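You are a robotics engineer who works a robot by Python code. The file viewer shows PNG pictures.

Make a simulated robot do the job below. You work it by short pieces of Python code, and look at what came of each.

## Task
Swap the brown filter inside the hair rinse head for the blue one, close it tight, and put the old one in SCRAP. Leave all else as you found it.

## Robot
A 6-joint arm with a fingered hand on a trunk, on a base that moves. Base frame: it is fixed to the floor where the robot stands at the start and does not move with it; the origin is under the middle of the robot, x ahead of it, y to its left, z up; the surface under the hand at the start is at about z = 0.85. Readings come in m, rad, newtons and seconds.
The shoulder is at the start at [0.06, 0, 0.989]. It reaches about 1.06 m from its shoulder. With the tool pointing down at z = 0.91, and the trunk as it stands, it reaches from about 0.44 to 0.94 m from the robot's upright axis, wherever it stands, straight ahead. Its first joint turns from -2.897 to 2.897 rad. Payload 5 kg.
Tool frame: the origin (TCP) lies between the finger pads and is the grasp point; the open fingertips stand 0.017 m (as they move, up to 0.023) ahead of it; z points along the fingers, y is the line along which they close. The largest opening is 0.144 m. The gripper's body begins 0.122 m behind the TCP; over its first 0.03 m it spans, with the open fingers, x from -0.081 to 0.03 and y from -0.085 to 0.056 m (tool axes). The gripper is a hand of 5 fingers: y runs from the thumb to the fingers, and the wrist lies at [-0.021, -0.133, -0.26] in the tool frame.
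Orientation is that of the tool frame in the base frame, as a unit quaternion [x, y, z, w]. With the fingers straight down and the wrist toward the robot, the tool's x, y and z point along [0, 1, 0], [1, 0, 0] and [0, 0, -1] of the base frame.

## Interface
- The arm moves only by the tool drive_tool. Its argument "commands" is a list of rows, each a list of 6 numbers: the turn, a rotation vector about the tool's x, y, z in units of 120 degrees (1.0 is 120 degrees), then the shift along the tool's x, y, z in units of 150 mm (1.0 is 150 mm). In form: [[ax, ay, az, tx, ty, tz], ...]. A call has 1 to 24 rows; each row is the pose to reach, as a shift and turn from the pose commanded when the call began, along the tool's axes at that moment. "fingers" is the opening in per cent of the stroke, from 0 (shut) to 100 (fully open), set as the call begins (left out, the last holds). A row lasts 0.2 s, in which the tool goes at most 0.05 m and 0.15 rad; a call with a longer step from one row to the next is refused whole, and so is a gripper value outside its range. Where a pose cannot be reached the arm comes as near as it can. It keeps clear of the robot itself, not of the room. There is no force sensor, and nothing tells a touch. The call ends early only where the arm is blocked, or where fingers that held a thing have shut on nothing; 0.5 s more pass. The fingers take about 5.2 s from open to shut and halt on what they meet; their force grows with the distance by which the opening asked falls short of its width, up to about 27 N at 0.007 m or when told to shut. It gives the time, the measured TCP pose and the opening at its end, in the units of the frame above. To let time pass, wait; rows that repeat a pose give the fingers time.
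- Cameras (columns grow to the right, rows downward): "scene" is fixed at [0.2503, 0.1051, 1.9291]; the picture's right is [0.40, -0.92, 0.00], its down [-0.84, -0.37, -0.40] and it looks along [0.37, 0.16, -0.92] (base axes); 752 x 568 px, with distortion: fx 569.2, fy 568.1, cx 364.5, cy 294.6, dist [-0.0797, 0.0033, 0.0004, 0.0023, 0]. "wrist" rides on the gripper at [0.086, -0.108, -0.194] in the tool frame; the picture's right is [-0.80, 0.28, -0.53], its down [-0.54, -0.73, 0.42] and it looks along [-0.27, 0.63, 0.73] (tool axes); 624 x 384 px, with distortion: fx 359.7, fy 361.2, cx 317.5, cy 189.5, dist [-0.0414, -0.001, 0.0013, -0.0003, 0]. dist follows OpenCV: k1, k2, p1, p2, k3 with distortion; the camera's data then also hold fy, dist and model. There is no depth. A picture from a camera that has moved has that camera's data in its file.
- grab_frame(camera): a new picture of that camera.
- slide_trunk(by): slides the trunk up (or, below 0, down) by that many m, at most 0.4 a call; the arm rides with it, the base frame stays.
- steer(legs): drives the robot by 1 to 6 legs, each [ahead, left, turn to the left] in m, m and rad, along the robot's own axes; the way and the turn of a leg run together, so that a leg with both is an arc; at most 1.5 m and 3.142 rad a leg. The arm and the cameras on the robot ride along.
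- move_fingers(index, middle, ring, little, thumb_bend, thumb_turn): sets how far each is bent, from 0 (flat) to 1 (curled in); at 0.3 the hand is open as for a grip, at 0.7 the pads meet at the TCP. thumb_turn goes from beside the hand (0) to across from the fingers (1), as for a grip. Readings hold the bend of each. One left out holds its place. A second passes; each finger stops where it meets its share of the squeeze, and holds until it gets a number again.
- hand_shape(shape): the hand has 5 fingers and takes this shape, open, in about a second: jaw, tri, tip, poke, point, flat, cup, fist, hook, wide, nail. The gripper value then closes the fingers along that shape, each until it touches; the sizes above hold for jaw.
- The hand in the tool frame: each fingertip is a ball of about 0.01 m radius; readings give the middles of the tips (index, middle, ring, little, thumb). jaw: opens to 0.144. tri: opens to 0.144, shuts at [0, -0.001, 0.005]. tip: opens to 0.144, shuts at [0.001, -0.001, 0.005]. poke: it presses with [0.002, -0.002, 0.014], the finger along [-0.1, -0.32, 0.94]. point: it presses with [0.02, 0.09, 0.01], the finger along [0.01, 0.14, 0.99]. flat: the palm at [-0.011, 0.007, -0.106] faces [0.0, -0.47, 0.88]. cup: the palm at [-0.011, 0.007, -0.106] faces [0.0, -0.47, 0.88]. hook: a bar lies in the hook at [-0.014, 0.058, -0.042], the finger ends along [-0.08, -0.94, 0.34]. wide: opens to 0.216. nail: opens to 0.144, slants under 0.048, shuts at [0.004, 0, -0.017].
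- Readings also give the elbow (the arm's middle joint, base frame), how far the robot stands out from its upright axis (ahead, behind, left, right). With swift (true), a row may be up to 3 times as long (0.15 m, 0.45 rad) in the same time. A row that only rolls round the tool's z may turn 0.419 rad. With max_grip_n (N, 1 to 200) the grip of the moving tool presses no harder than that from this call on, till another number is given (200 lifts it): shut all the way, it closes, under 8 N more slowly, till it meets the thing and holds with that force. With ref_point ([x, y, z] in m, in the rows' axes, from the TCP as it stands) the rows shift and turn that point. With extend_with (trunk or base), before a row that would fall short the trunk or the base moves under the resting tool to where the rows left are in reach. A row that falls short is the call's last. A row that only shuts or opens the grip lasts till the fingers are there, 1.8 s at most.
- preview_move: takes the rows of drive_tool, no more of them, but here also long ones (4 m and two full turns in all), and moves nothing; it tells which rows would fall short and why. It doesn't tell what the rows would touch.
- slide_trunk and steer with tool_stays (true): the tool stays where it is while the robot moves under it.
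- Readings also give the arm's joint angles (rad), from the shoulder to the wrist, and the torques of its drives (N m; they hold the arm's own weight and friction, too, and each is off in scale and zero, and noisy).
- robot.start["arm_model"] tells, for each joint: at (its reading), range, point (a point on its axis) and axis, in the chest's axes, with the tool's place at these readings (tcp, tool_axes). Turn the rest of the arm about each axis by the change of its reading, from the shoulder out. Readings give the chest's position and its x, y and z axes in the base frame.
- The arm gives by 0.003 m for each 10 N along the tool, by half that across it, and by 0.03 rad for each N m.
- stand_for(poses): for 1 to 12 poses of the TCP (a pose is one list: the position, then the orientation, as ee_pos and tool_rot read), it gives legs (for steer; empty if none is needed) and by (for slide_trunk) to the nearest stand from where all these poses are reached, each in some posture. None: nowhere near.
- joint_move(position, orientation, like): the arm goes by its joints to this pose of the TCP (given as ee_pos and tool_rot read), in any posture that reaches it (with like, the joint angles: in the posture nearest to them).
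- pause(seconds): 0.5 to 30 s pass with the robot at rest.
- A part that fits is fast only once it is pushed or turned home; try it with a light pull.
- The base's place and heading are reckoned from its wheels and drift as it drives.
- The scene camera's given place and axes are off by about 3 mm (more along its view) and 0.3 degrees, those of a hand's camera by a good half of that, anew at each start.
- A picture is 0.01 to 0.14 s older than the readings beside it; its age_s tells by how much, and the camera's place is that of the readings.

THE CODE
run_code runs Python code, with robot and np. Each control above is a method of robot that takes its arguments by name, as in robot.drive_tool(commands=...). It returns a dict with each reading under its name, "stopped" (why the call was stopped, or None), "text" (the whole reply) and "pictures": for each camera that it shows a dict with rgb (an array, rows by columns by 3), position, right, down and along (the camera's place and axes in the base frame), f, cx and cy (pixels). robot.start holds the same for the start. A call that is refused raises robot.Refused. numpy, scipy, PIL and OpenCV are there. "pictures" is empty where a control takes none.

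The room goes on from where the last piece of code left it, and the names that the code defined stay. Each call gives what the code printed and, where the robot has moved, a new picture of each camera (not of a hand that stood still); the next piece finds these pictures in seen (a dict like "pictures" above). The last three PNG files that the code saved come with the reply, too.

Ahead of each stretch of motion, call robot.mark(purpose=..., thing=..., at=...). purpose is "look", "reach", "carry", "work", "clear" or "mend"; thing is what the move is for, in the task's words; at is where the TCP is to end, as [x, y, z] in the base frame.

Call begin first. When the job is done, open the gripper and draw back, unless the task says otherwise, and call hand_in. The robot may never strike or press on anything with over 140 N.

Request:
begin()

```text
The code runs in /workdir/runs/start0.
clock: 0.0
ee_pos: [0.518, 0.1469, 1.1265]
tool_rot: [0.707, 0.707, 0.0, 0.001]
finger_gap: 0.1437
shape: jaw
bend: [0.3, 0.3, 0.3, 0.3, 0.3, 0.97]
fingertips: [[0.0091, 0.0821, 0.0048], [-0.0161, 0.0819, 0.0054], [-0.0391, 0.0827, 0.0001], [-0.0611, 0.0807, -0.0255], [-0.0004, -0.083, 0.0032]]
joint angles: [-0.37, -0.284, 0.0, 1.834, -0.581, 1.168, 0.126]
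joint torques: [0.56, -14.14, -0.39, -18.84, -0.94, -2.15, 0.17]
elbow: [0.0045, -0.0235, 1.3413]
trunk travel left (down, up): [-0.398, 0.192]
robot x, y, heading: [0.0005, 0.0014, -0.001]
stands out: [0.626, 0.319, 0.319, 0.319]
chest position: [0.002, 0.0015, 0.9886]
chest axes: [[1.0, 0.0, -0.0004], [0.0, 1.0, -0.0007], [0.0004, 0.0007, 1.0]]
at 0 s; pictures: scene, wrist
```

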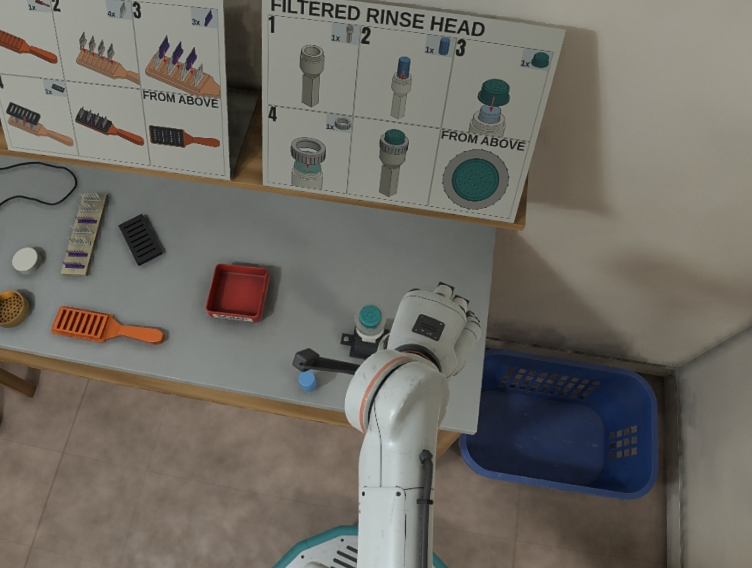

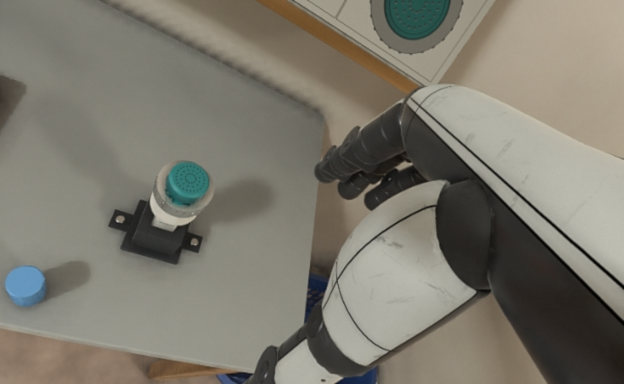

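```python
import numpy as np, cv2
from PIL import Image
print(robot.start.keys())
P=robot.start['pictures']
for k,v in P.items():
    print(k,{a:b for a,b in v.items() if a!='rgb'})
print(robot.start['arm_model'])
def crop(p,x0,y0,x1,y1,s,name):
    im=Image.fromarray(p['rgb'] if isinstance(p,dict) else p).crop((x0,y0,x1,y1)).resize(((x1-x0)*s,(y1-y0)*s),Image.BICUBIC); im.save(name)
crop(P['scene'],255,0,575,230,4,'a.png')
crop(P['scene'],190,240,430,410,5,'b.png')
crop(P['wrist'],0,130,260,330,5,'c.png')
```

```text
dict_keys(['stopped', 'text', 'clock', 'ee_pos', 'tool_rot', 'finger_gap', 'shape', 'bend', 'fingertips', 'joint angles', 'joint torques', 'elbow', 'trunk travel left (down, up)', 'robot x, y, heading', 'stands out', 'chest position', 'chest axes', 'pictures', 'arm_model'])
scene {'position': array([0.2503, 0.1051, 1.9291]), 'right': array([ 0.402 , -0.9156,  0.    ]), 'down': array([-0.8386, -0.3681, -0.4016]), 'along': array([ 0.3678,  0.1614, -0.9158]), 'f': 569.2, 'cx': 364.5, 'cy': 294.6, 'fy': 568.1, 'dist': array([-0.0797,  0.0033,  0.0004,  0.0023,  0.    ]), 'model': 'radial', 'age_s': 0.107}
wrist {'position': array([0.41  , 0.2337, 1.3221]), 'right': array([ 0.2852, -0.7963,  0.5334]), 'down': array([-0.7258, -0.5429, -0.4225]), 'along': array([ 0.626 , -0.2667, -0.7328]), 'f': 359.7, 'cx': 317.5, 'cy': 189.5, 'fy': 361.2, 'dist': array([-0.0414, -0.001 ,  0.0013, -0.0003,  0.    ]), 'model': 'radial', 'age_s': 0.111}
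{'at': [-0.36984, -0.28431, 0.0, 1.83382, -0.58085, 1.16815, 0.12566], 'range': [[-2.86234, 2.86234], [-1.46608, 2.05949], [0.0, 0.0], [0.03491, 2.56563], [-2.86234, 2.86234], [-2.86234, 2.86234], [-3.00197, 3.00197]], 'point': [[0.0597, -0.0006, -0.1714], [0.0596, -0.0007, 0.0003], [0.0318, -0.0115, 0.1021], [0.002, -0.0232, 0.3507], [0.1236, 0.0239, 0.3927], [0.3836, 0.1248, 0.3989], [0.4258, 0.1248, 0.343]], 'axis': [[0.0004, 0.0007, -1.0], [-0.3615, 0.9324, 0.0005], [0.0, 0.0, 0.0], [-0.3615, 0.9324, 0.0005], [0.9321, 0.3614, 0.0219], [0.2142, 0.8597, -0.4638], [0.6019, 0.0011, -0.7986]], 'slides': [False, False, False, False, False, False, False], 'tcp': [0.517, 0.1464, 0.1387], 'tool_axes': [[-0.0002, 1.0, 0.0012], [1.0, 0.0002, 0.0001], [0.0001, 0.0012, -1.0]]}
at 0 s; pictures: a.png, b.png, c.png
```

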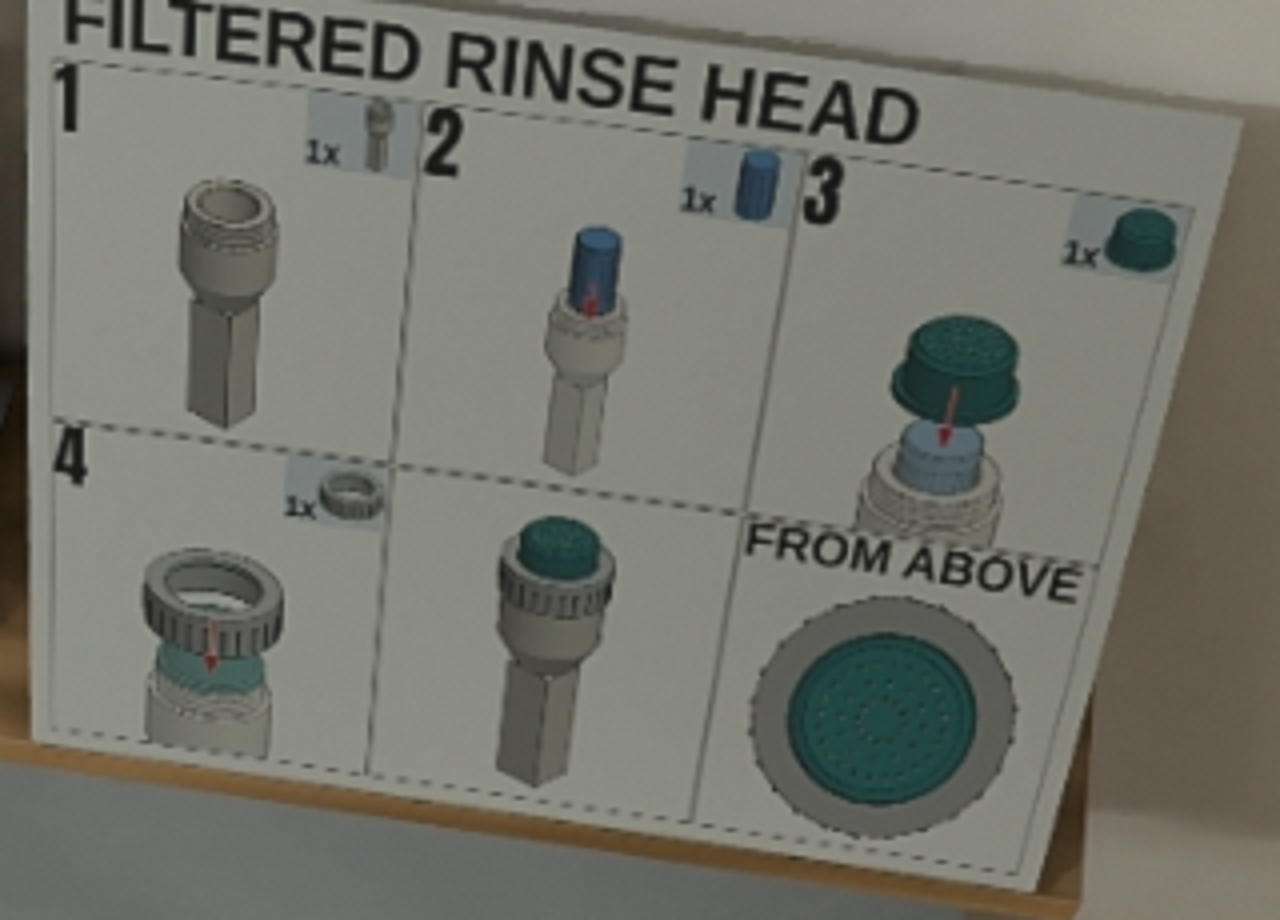

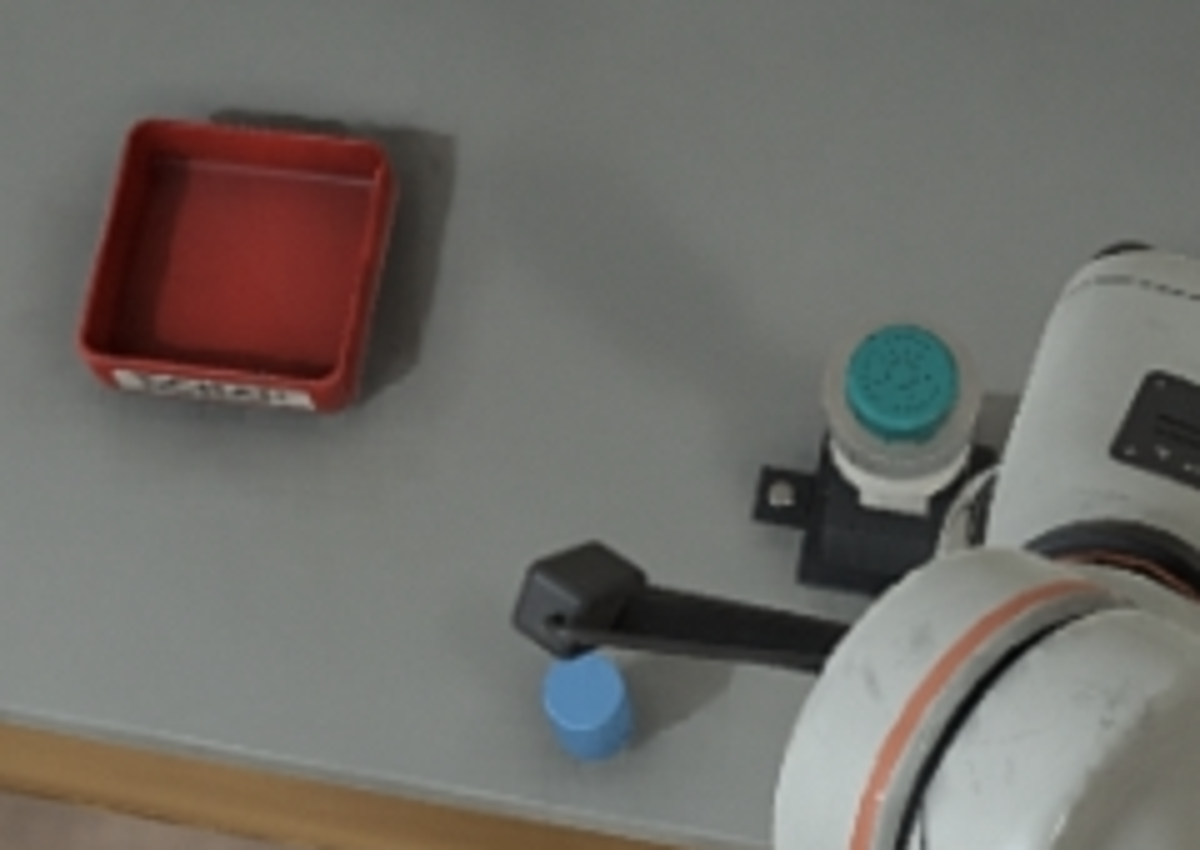

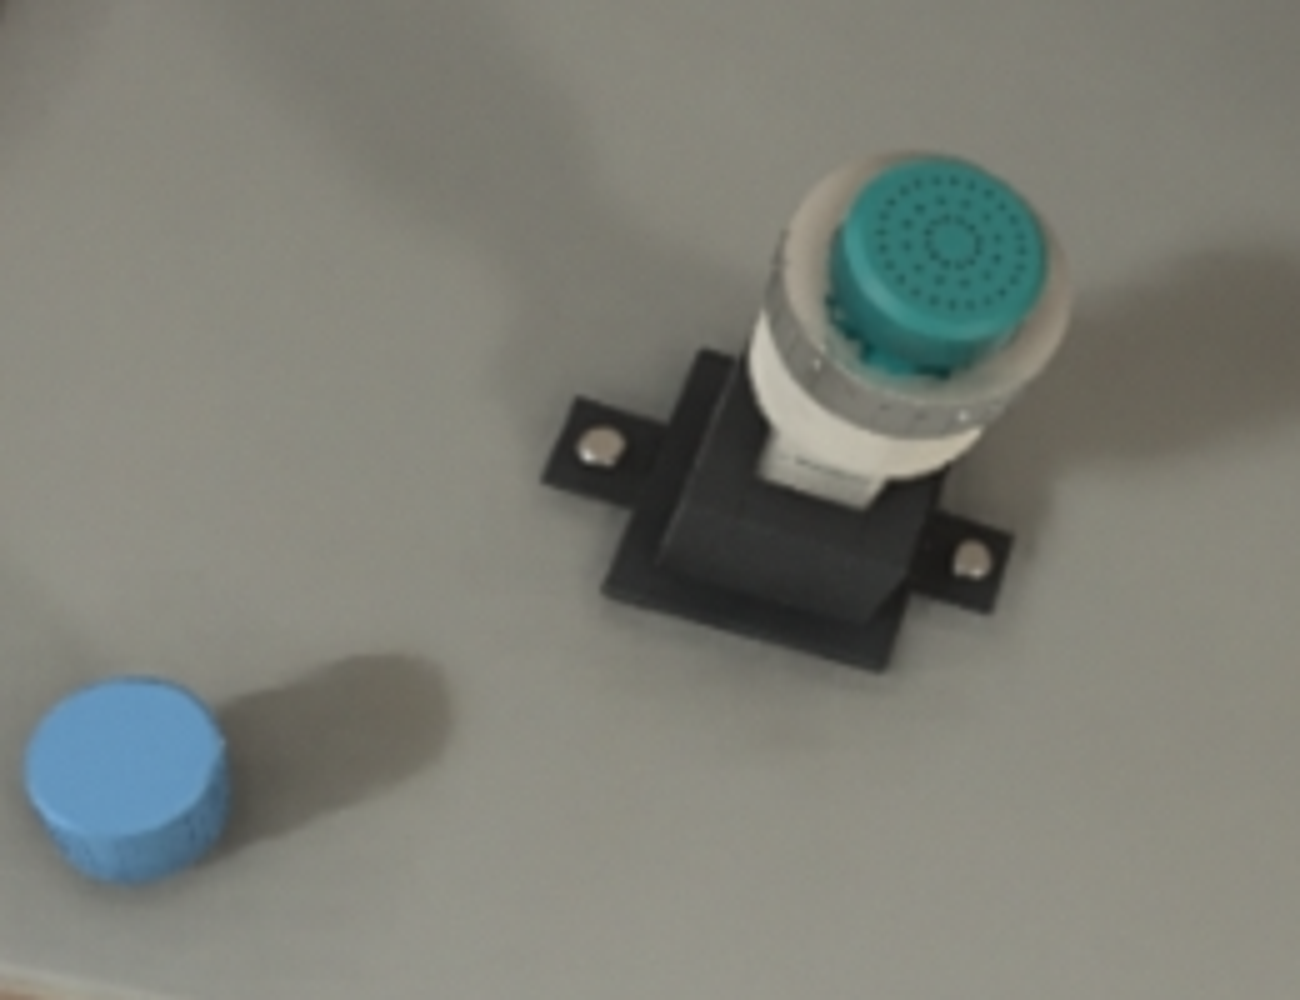

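```python
from scipy.spatial.transform import Rotation as Rot
from scipy.optimize import least_squares
def KD(p):
    return np.array([[p['f'],0,p['cx']],[0,p['fy'],p['cy']],[0,0,1.]]),np.array(p['dist'],float)
def RC(p):
    M=np.array([p['right'],p['down'],p['along']],float)
    u,s,vt=np.linalg.svd(M); return u@vt
def ray(p,uv):
    K,D=KD(p); n=cv2.undistortPoints(np.array([[uv]],float),K,D)[0,0]
    d=RC(p).T@np.array([n[0],n[1],1.]); return np.array(p['position'],float),d/np.linalg.norm(d)
def proj(p,X):
    X=np.atleast_2d(np.array(X,float)); K,D=KD(p)
    Y=(X-p['position'])@RC(p).T
    return cv2.projectPoints(Y,np.zeros(3),np.zeros(3),K,D)[0][:,0]
def onz(p,uv,z):
    o,d=ray(p,uv); return o+d*(z-o[2])/d[2]
def tri(*obs):
    A=np.zeros((3,3));b=np.zeros(3);rs=[]
    for p,uv in obs:
        o,d=ray(p,uv);M=np.eye(3)-np.outer(d,d);A+=M;b+=M@o;rs.append((o,M))
    X=np.linalg.solve(A,b); return X,[np.linalg.norm(M@(X-o)) for o,M in rs]
def uc(x0,y0,s): return lambda u,v:(x0+(u+.5)/s-.5,y0+(v+.5)/s-.5)
np.set_printoptions(precision=4,suppress=True,linewidth=150)
S0,W0=P['scene'],P['wrist']
b=uc(190,240,5);c=uc(0,130,5)
print('cap top',tri((S0,b(903,376)),(W0,c(953,241))))
print('screw L',tri((S0,b(781,493)),(W0,c(601,445))))
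print('blue top',tri((S0,b(585,689)),(W0,c(125,756))))
print('table corner',tri((S0,(496,228)),(W0,(325,112))))
print(onz(W0,c(971,559),.855),onz(W0,c(601,445),.855))
crop(S0,335,290,405,370,14,'a.png')
crop(W0,135,150,235,250,12,'b.png')
crop(W0,0,255,60,315,16,'c.png')
```

```text
cap top (array([0.5799, 0.2415, 1.0374]), [np.float64(0.003324656730155344), np.float64(0.0033246567301554947)])
screw L (array([0.5573, 0.2795, 0.9333]), [np.float64(0.0030739668300200566), np.float64(0.003073966830019984)])
blue top (array([0.4985, 0.3501, 0.7445]), [np.float64(0.0005692533198853069), np.float64(0.0005692533198853938)])
table corner (array([0.9174, 0.1107, 0.9073]), [np.float64(0.016205129533111692), np.float64(0.016205129533111536)])
[0.6119 0.2004 0.855 ] [0.5893 0.2919 0.855 ]
at 0 s; pictures: a.png, b.png, c.png
```

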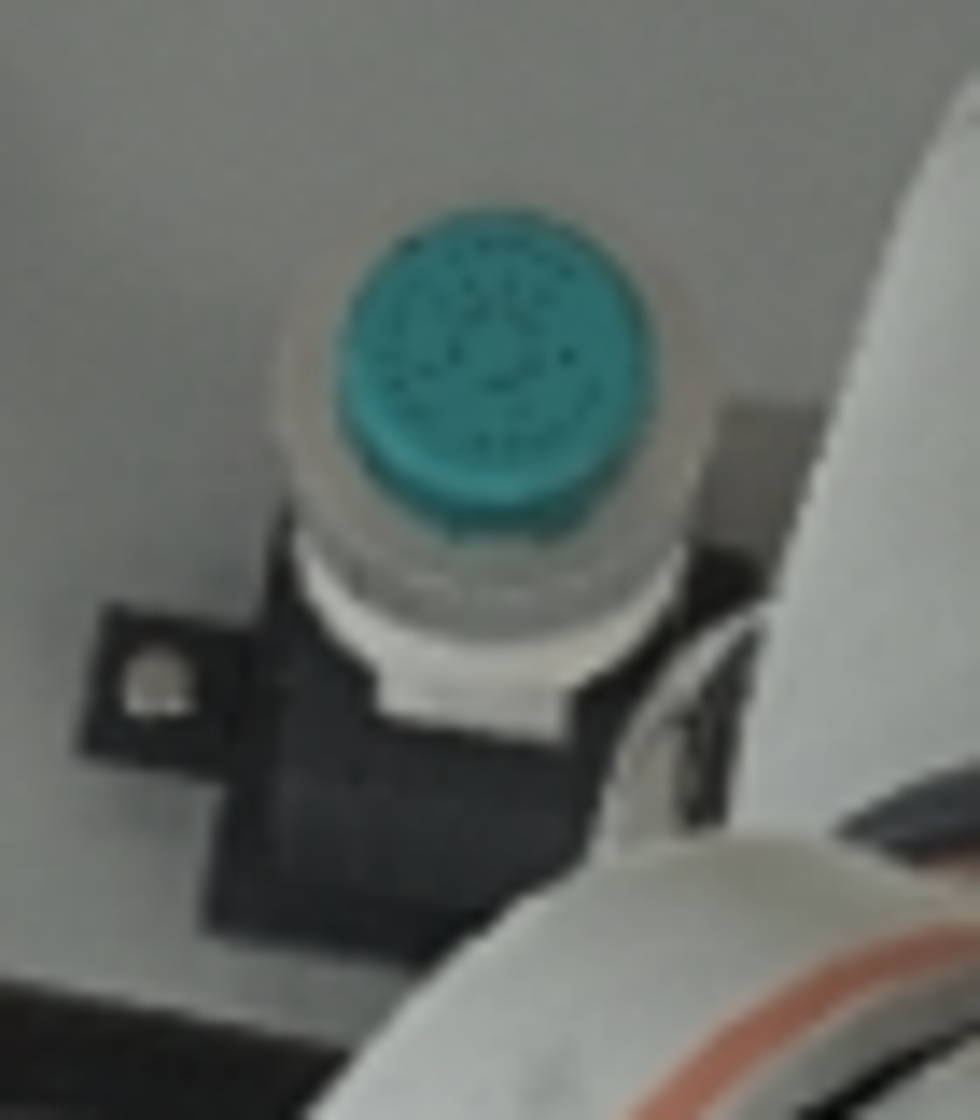

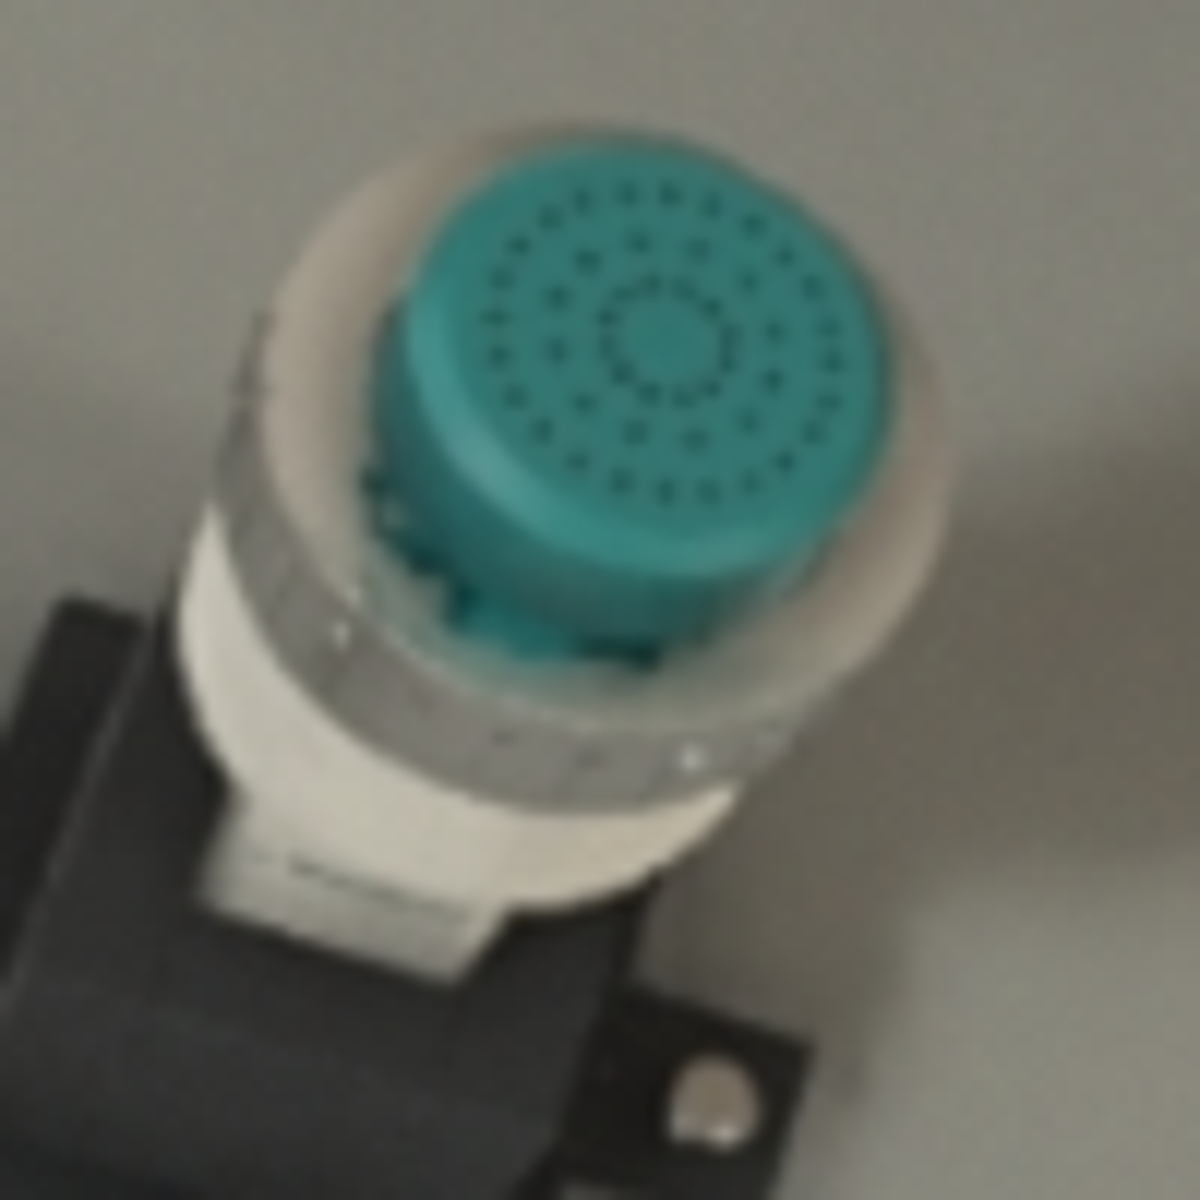

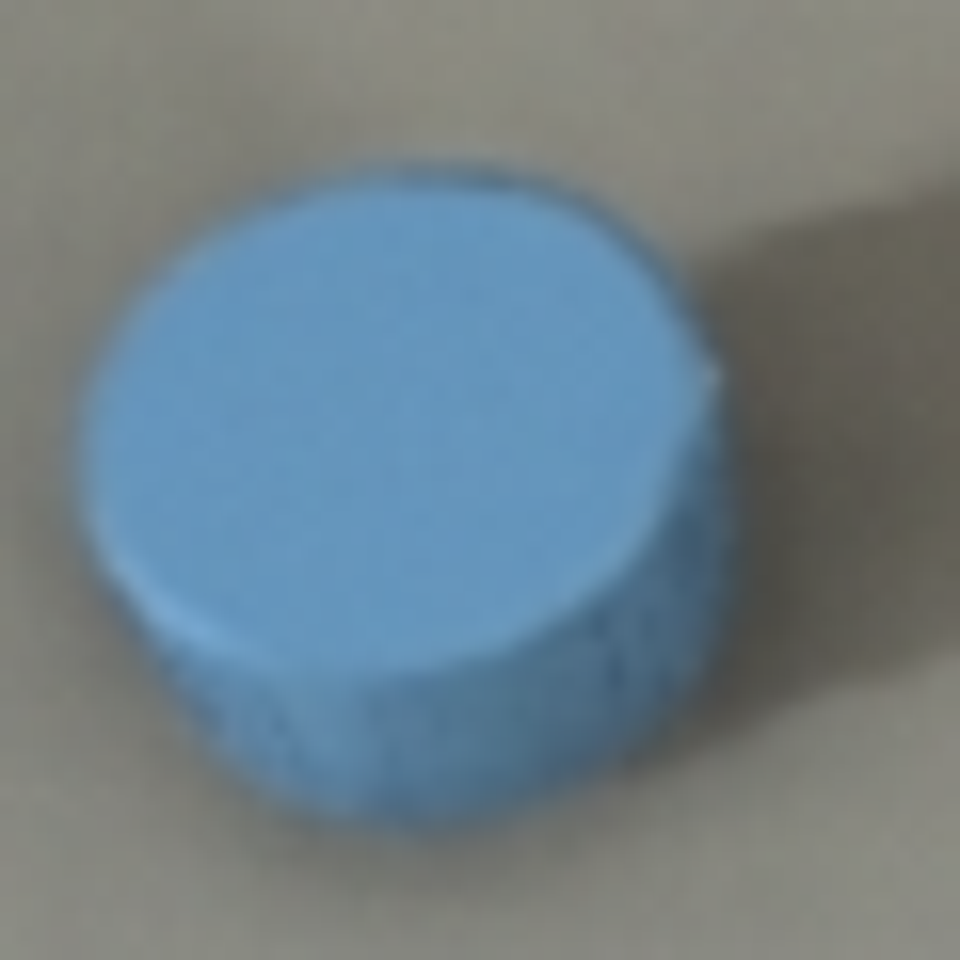

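```python
a2=uc(335,290,14);b2=uc(135,150,12);c2=uc(0,255,16)
print('screwL scene',onz(S0,a2(158,682),.855),'wrist',onz(W0,c(601,445),.855))
for z in (.98,.99,1.0,1.01):
    print(z,onz(S0,a2(497,345),z),onz(W0,b2(667,342),z))
for z in (.89,.9,.91,.92):
    print(z,onz(S0,b(585,689),z),onz(W0,c2(395,420),z))
def fitc(p,uvs,z):
    X=np.array([onz(p,uv,z)[:2] for uv in uvs])
    A=np.c_[2*X,np.ones(len(X))];s=np.linalg.lstsq(A,(X**2).sum(1),rcond=None)[0]
    r=np.sqrt(s[2]+s[0]**2+s[1]**2); return s[:2],r,np.std(np.linalg.norm(X-s[:2],axis=1))
print('blue top',fitc(W0,[c2(*q) for q in [(82,450),(130,310),(260,205),(430,168),(600,220),(700,380),(650,530),(500,640),(330,678),(170,630)]],.91))
print('blue bot',fitc(W0,[c2(*q) for q in [(220,770),(310,820),(430,835),(560,795),(670,730),(735,600)]],.85))
print('cap',fitc(W0,[b2(*q) for q in [(408,330),(450,210),(540,148),(640,133),(760,175),(860,280),(893,390),(850,500),(760,565),(650,578),(520,535),(440,450)]],.998))
print('ring top',fitc(W0,[b2(*q) for q in [(262,400),(290,270),(400,170),(570,120),(900,310),(950,470),(910,610),(800,700),(620,732),(440,680),(320,570)]],.985))
print('ring bot',fitc(W0,[b2(*q) for q in [(213,500),(250,610),(330,710),(450,785),(600,815),(735,790)]],.97))
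for q in [(135,120),(390,145),(340,385),(82,355)]: print('tray',onz(S0,b(*q),.89))
for q in [(105,390),(345,412)]: print('tray bot',onz(S0,b(*q),.85))
for q in [(0,349),(477,432),(496,228),(0,155)]: print('table',onz(S0,q,.85))
for q in [(0,327),(240,370),(325,112),(303,315)]: print('tableW',onz(W0,q,.85))
```

```text
screwL scene [0.5794 0.2903 0.855 ] wrist [0.5893 0.2919 0.855 ]
0.98 [0.6002 0.2479 0.98  ] [0.6161 0.2466 0.98  ]
0.99 [0.5965 0.2464 0.99  ] [0.6101 0.2462 0.99  ]
1.0 [0.5929 0.2449 1.    ] [0.6041 0.2458 1.    ]
1.01 [0.5892 0.2433 1.01  ] [0.5981 0.2454 1.01  ]
0.89 [0.468  0.3195 0.89  ] [0.476  0.3215 0.89  ]
0.9 [0.4659 0.3175 0.9   ] [0.4745 0.3195 0.9   ]
0.91 [0.4638 0.3154 0.91  ] [0.473  0.3174 0.91  ]
0.92 [0.4617 0.3133 0.92  ] [0.4714 0.3154 0.92  ]
blue top (array([0.473 , 0.3176]), np.float64(0.01453542064720887), np.float64(0.0001542449111507094))
blue bot (array([0.475, 0.32 ]), np.float64(0.015632601631345014), np.float64(0.0002070626679649946))
cap (array([0.6037, 0.2462]), np.float64(0.020132113067735262), np.float64(0.0003779153615504614))
ring top (array([0.604 , 0.2458]), np.float64(0.028664279682083713), np.float64(0.00024126559089404835))
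ring bot (array([0.6046, 0.2457]), np.float64(0.03015338173825131), np.float64(5.0083108288456125e-05))
tray [0.6091 0.595  0.89  ]
tray [0.6412 0.4928 0.89  ]
tray [0.5396 0.4619 0.89  ]
tray [0.5093 0.5624 0.89  ]
tray bot [0.5096 0.5635 0.85  ]
tray bot [0.5411 0.4682 0.85  ]
table [0.2686 0.9358 0.85  ]
table [ 0.5095 -0.0122  0.85  ]
table [0.9458 0.0957 0.85  ]
table [0.667  1.2609 0.85  ]
tableW [0.436 0.319 0.85 ]
tableW [0.4977 0.0704 0.85  ]
tableW [0.9999 0.1091 0.85  ]
tableW [0.5992 0.0118 0.85  ]
at 0 s; pictures: none, as the robot has not moved
```

```python
R0=np.array([[0,1,0],[1,0,0],[0,0,-1.]]).T
def Rz(a): return Rot.from_euler('z',a,degrees=True).as_matrix()
def Ry_(psi): return Rz(psi)@R0
cmd={'p':np.array(robot.start['ee_pos'],float),'R':Rot.from_quat(robot.start['tool_rot']).as_matrix()}
def row(p,R):
    rv=Rot.from_matrix(cmd['R'].T@R).as_rotvec()/np.radians(120)
    t=cmd['R'].T@(np.array(p)-cmd['p'])/.15
    return [float(x) for x in np.r_[rv,t]]
H=np.array([.603,.246,.98])
for sgn in (-1,1):
    rows=[row(H+[0,0,.0],Ry_(sgn*a)) for a in range(0,180,15)]
    try:
        r=robot.preview_move(commands=rows); print(sgn,r['text'])
    except robot.Refused as e: print('ref',e)
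AM=robot.start['arm_model']
def fk(q):
    T=np.eye(4);pts=[]
    for i in range(7):
        ax=np.array(AM['axis'][i]);pt=np.array(AM['point'][i])
        pts.append((T@np.r_[pt,1])[:3])
        if np.linalg.norm(ax)<.5: continue
        R=Rot.from_rotvec(ax/np.linalg.norm(ax)*(q[i]-AM['at'][i])).as_matrix()
        A=np.eye(4);A[:3,:3]=R;A[:3,3]=pt-R@pt;T=T@A
    return (T@np.r_[AM['tcp'],1])[:3],T[:3,:3]@np.array(AM['tool_axes']).T,np.array(pts)
CH=np.array(robot.start['chest position'])
def ik(p,R,q0,ch=None):
    ch=CH if ch is None else ch
    idx=[0,1,3,4,5,6]
    def f(x):
        q=np.zeros(7);q[idx]=x;a,B,_=fk(q)
        return np.r_[a+ch-p,.3*Rot.from_matrix(B.T@R).as_rotvec()]
    s=least_squares(f,np.array(q0)[idx]);q=np.zeros(7);q[idx]=s.x;return q,np.linalg.norm(s.fun)
for sgn in (-1,1):
    q=np.array(AM['at'])
    for a in range(0,200,15):
        q,e=ik(H,Ry_(sgn*a),q);print(sgn*a,q.round(2),round(e,4),(fk(q)[2][5]+CH).round(2))
```

```text
-1 would fall short: row 9, 10, 11, 12 (row 9: joint 5 at its end (1 is at the shoulder); short by 0.002 m and 0.122 rad; the last pose is in reach with the trunk moved by 0.15 m; with extend_with the robot looks for a place from which the rows are in reach)
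fingertips at the last pose, as now bent (base frame): [[0.526, 0.217, 0.976], [0.519, 0.241, 0.975], [0.512, 0.263, 0.981], [0.509, 0.285, 1.007], [0.682, 0.268, 0.978]]
1 would fall short: row 11, 12 (row 11: joint 6 at its end (1 is at the shoulder); short by 0.002 m and 0.175 rad; the last pose is in reach with the trunk moved by 0.05 m; with extend_with the robot looks for a place from which the rows are in reach)
fingertips at the last pose, as now bent (base frame): [[0.522, 0.259, 0.976], [0.527, 0.283, 0.975], [0.532, 0.306, 0.981], [0.541, 0.326, 1.007], [0.682, 0.225, 0.978]]
0 [-0.5   0.07  0.    1.83 -0.68  0.82  0.56] 0.0 [0.47 0.22 1.24]
-15 [-0.57  0.12  0.    1.78 -0.89  1.02  0.87] 0.0 [0.47 0.26 1.24]
-30 [-0.62  0.19  0.    1.69 -1.02  1.25  1.07] 0.0 [0.48 0.29 1.24]
-45 [-0.64  0.28  0.    1.58 -1.11  1.5   1.2 ] 0.0 [0.49 0.33 1.24]
-60 [-0.65  0.38  0.    1.44 -1.18  1.75  1.29] 0.0 [0.52 0.35 1.24]
-75 [-0.65  0.49  0.    1.28 -1.26  2.    1.34] 0.0 [0.55 0.37 1.24]
-90 [-0.63  0.6   0.    1.11 -1.35  2.28  1.34] 0.0 [0.58 0.38 1.24]
-105 [-0.6   0.71  0.    0.93 -1.52  2.61  1.28] 0.0 [0.62 0.38 1.24]
-120 [-0.56  0.79  0.    0.81 -1.9   3.14  1.  ] 0.006 [0.64 0.37 1.24]
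-135 [-0.52  0.78  0.    0.83 -1.76  3.14  1.25] 0.0233 [0.66 0.34 1.24]
-150 [-0.47  0.78  0.    0.83 -1.61  3.14  1.51] 0.0326 [0.67 0.31 1.24]
-165 [-0.43  0.79  0.    0.81 -1.46  3.14  1.77] 0.0333 [0.69 0.29 1.24]
-180 [-0.38  0.82  0.    0.76 -1.31  3.14  2.02] 0.0253 [0.71 0.26 1.24]
-195 [-0.33  0.86  0.    0.68 -1.17  3.14  2.28] 0.0095 [0.73 0.23 1.24]
0 [-0.5   0.07  0.    1.83 -0.68  0.82  0.56] 0.0 [0.47 0.22 1.24]
15 [-0.43  0.06  0.    1.85 -0.36  0.7   0.1 ] 0.0 [0.48 0.19 1.24]
30 [-0.35  0.07  0.    1.83  0.    0.7  -0.47] 0.0 [0.5  0.16 1.24]
45 [-0.29  0.12  0.    1.78  0.24  0.83 -0.98] 0.0 [0.52 0.14 1.24]
60 [-0.24  0.19  0.    1.69  0.33  1.02 -1.39] 0.0 [0.55 0.12 1.24]
75 [-0.21  0.28  0.    1.58  0.31  1.25 -1.71] 0.0 [0.59 0.11 1.24]
90 [-0.2   0.38  0.    1.44  0.24  1.49 -2.  ] 0.0 [0.62 0.11 1.24]
105 [-0.2   0.48  0.    1.29  0.11  1.74 -2.27] 0.0 [0.66 0.12 1.24]
120 [-0.22  0.59  0.    1.12 -0.05  2.   -2.56] 0.0 [0.69 0.14 1.24]
135 [-0.25  0.71  0.    0.94 -0.27  2.29 -2.89] 0.0 [0.71 0.17 1.24]
150 [-0.29  0.82  0.    0.75 -0.62  2.66 -3.34] 0.0 [0.73 0.2  1.24]
165 [-0.33  0.86  0.    0.68 -1.17  3.14 -4.  ] 0.0095 [0.73 0.23 1.24]
180 [-0.38  0.82  0.    0.76 -1.31  3.14 -4.26] 0.0253 [0.71 0.26 1.24]
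195 [-0.43  0.79  0.    0.81 -1.46  3.14 -4.52] 0.0333 [0.69 0.29 1.24]
at 0 s; pictures: scene, wrist
```

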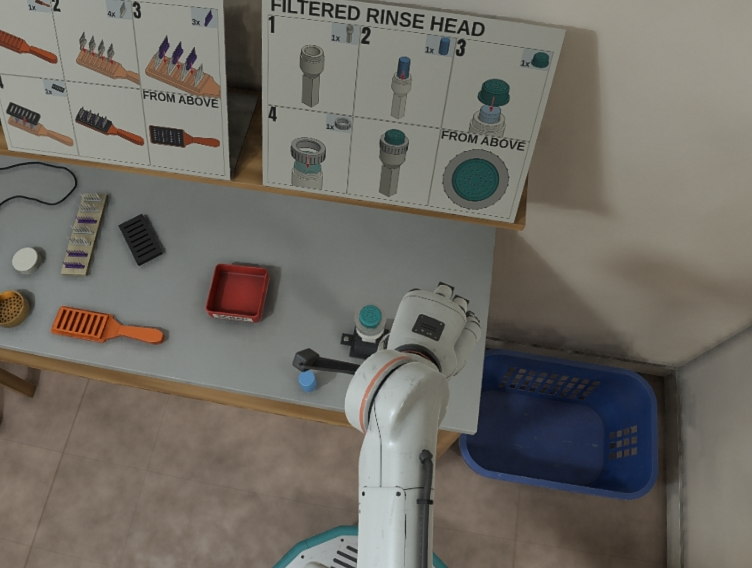

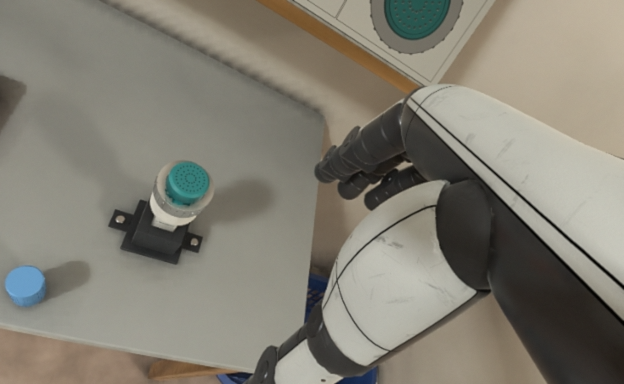

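```python
from scipy.spatial.transform import Slerp
LOG=[]
def yaw_of(R): return np.degrees(np.arctan2(R[1,1],R[0,1]))
def show(r):
    R=Rot.from_quat(r['tool_rot']).as_matrix()
    print('#',len(LOG)-1,'t',r['clock'],'stop',r['stopped'],'pos',r['ee_pos'],'err mm',((np.array(r['ee_pos'])-cmd['p'])*1e3).round(1),'yaw',round(yaw_of(R),2),'rerr',np.degrees(Rot.from_matrix(R@cmd['R'].T).as_rotvec()).round(2),'gap',r['finger_gap'])
    print('   bend',r['bend'],'tips',r['fingertips'],'\n   q',r['joint angles'],'tq',r['joint torques'])
def send(poses,**kw):
    rows=[row(p,R) for p,R in poses]
    r=robot.drive_tool(commands=rows,**kw)
    cmd['p']=np.array(poses[-1][0],float);cmd['R']=poses[-1][1]
    LOG.append(r);show(r)
    if r['stopped']: print(r['text'])
    return r
def prof(n):
    t=np.arange(1,n+1)/n
    return t if n<3 else .35*t+.65*(1-np.cos(np.pi*t))/2
def seg(p0,Ra,p1,Rb,v=.035,w=.14,n=None):
    d=np.linalg.norm(np.array(p1)-p0);a=Rot.from_matrix(Ra.T@Rb).magnitude()
    if n is None: n=max(1,int(np.ceil(1.38*max(d/v,a/w))))
    sl=Slerp([0,1],Rot.from_matrix([Ra,Rb]))
    return [(p0+(np.array(p1)-p0)*s,sl(min(s,1)).as_matrix()) for s in prof(n)]
def go(p,psi=None,v=.035,w=.14,n=None,**kw):
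    R=cmd['R'] if psi is None else (Ry_(psi) if np.isscalar(psi) else psi)
    return send(seg(cmd['p'],cmd['R'],p,R,v,w,n),**kw)
robot.mark(purpose='reach',thing='ring of the hair rinse head',at=[.603,.246,.98])
r=robot.hand_shape(shape='tri');LOG.append(r);show(r)
r=go([.603,.246,1.055],-85,fingers=62)
```

```text
# 0 t 0.9 stop None pos [0.5182, 0.1471, 1.1265] err mm [0.2 0.2 0. ] yaw -0.08 rerr [ 0.    0.   -0.08] gap 0.1435
   bend [0.3, 0.3, 0.94, 0.93, 0.31, 0.97] tips [[0.0119, 0.0806, 0.005], [-0.0116, 0.0819, 0.0067], [-0.0358, -0.0101, -0.076], [-0.052, -0.0128, -0.0805], [-0.0004, -0.083, 0.0032]] 
   q [-0.372, -0.283, 0.0, 1.833, -0.585, 1.169, 0.127] tq [0.82, -13.71, -0.1, -18.34, -0.87, -2.13, 0.07]
# 1 t 5.0 stop None pos [0.6031, 0.2452, 1.0562] err mm [ 0.1 -0.8  1.2] yaw -84.96 rerr [0.34 0.01 0.04] gap 0.09
   bend [0.45, 0.45, 0.95, 0.96, 0.45, 0.99] tips [[0.012, 0.0544, 0.0056], [-0.0145, 0.054, 0.0061], [-0.0355, -0.0101, -0.079], [-0.0507, -0.012, -0.0876], [-0.0004, -0.0563, 0.0058]] 
   q [-0.634, 0.564, 0.0, 0.977, -1.524, 2.457, 1.056] tq [0.76, -30.19, -0.59, -15.26, -2.33, -1.03, 0.15]
at 5 s; pictures: scene, wrist
```

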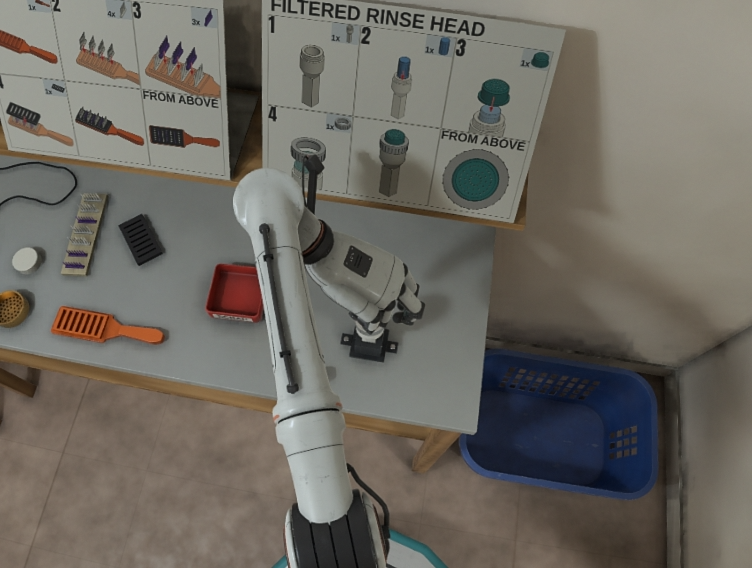

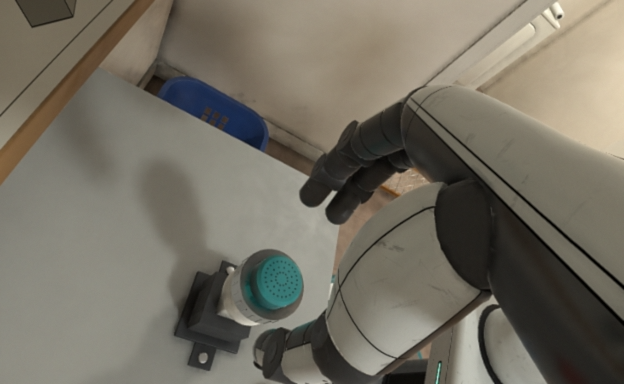

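```python
W1=seen['wrist'];S1=seen['scene']
print({a:b for a,b in W1.items() if a!='rgb'})
crop(W1,210,238,310,338,12,'a.png')
crop(W1,160,250,280,380,9,'b.png')
crop(W0,100,190,210,275,11,'c.png')
```

```text
{'position': array([0.6794, 0.3609, 1.2502]), 'right': array([-0.7683, -0.3562,  0.5317]), 'down': array([-0.6043,  0.6776, -0.4192]), 'along': array([-0.2109, -0.6435, -0.7359]), 'f': 359.7, 'cx': 317.5, 'cy': 189.5, 'fy': 361.2, 'dist': array([-0.0414, -0.001 ,  0.0013, -0.0003,  0.    ]), 'model': 'radial', 'age_s': 0.113}
at 5 s; pictures: a.png, b.png, c.png
```

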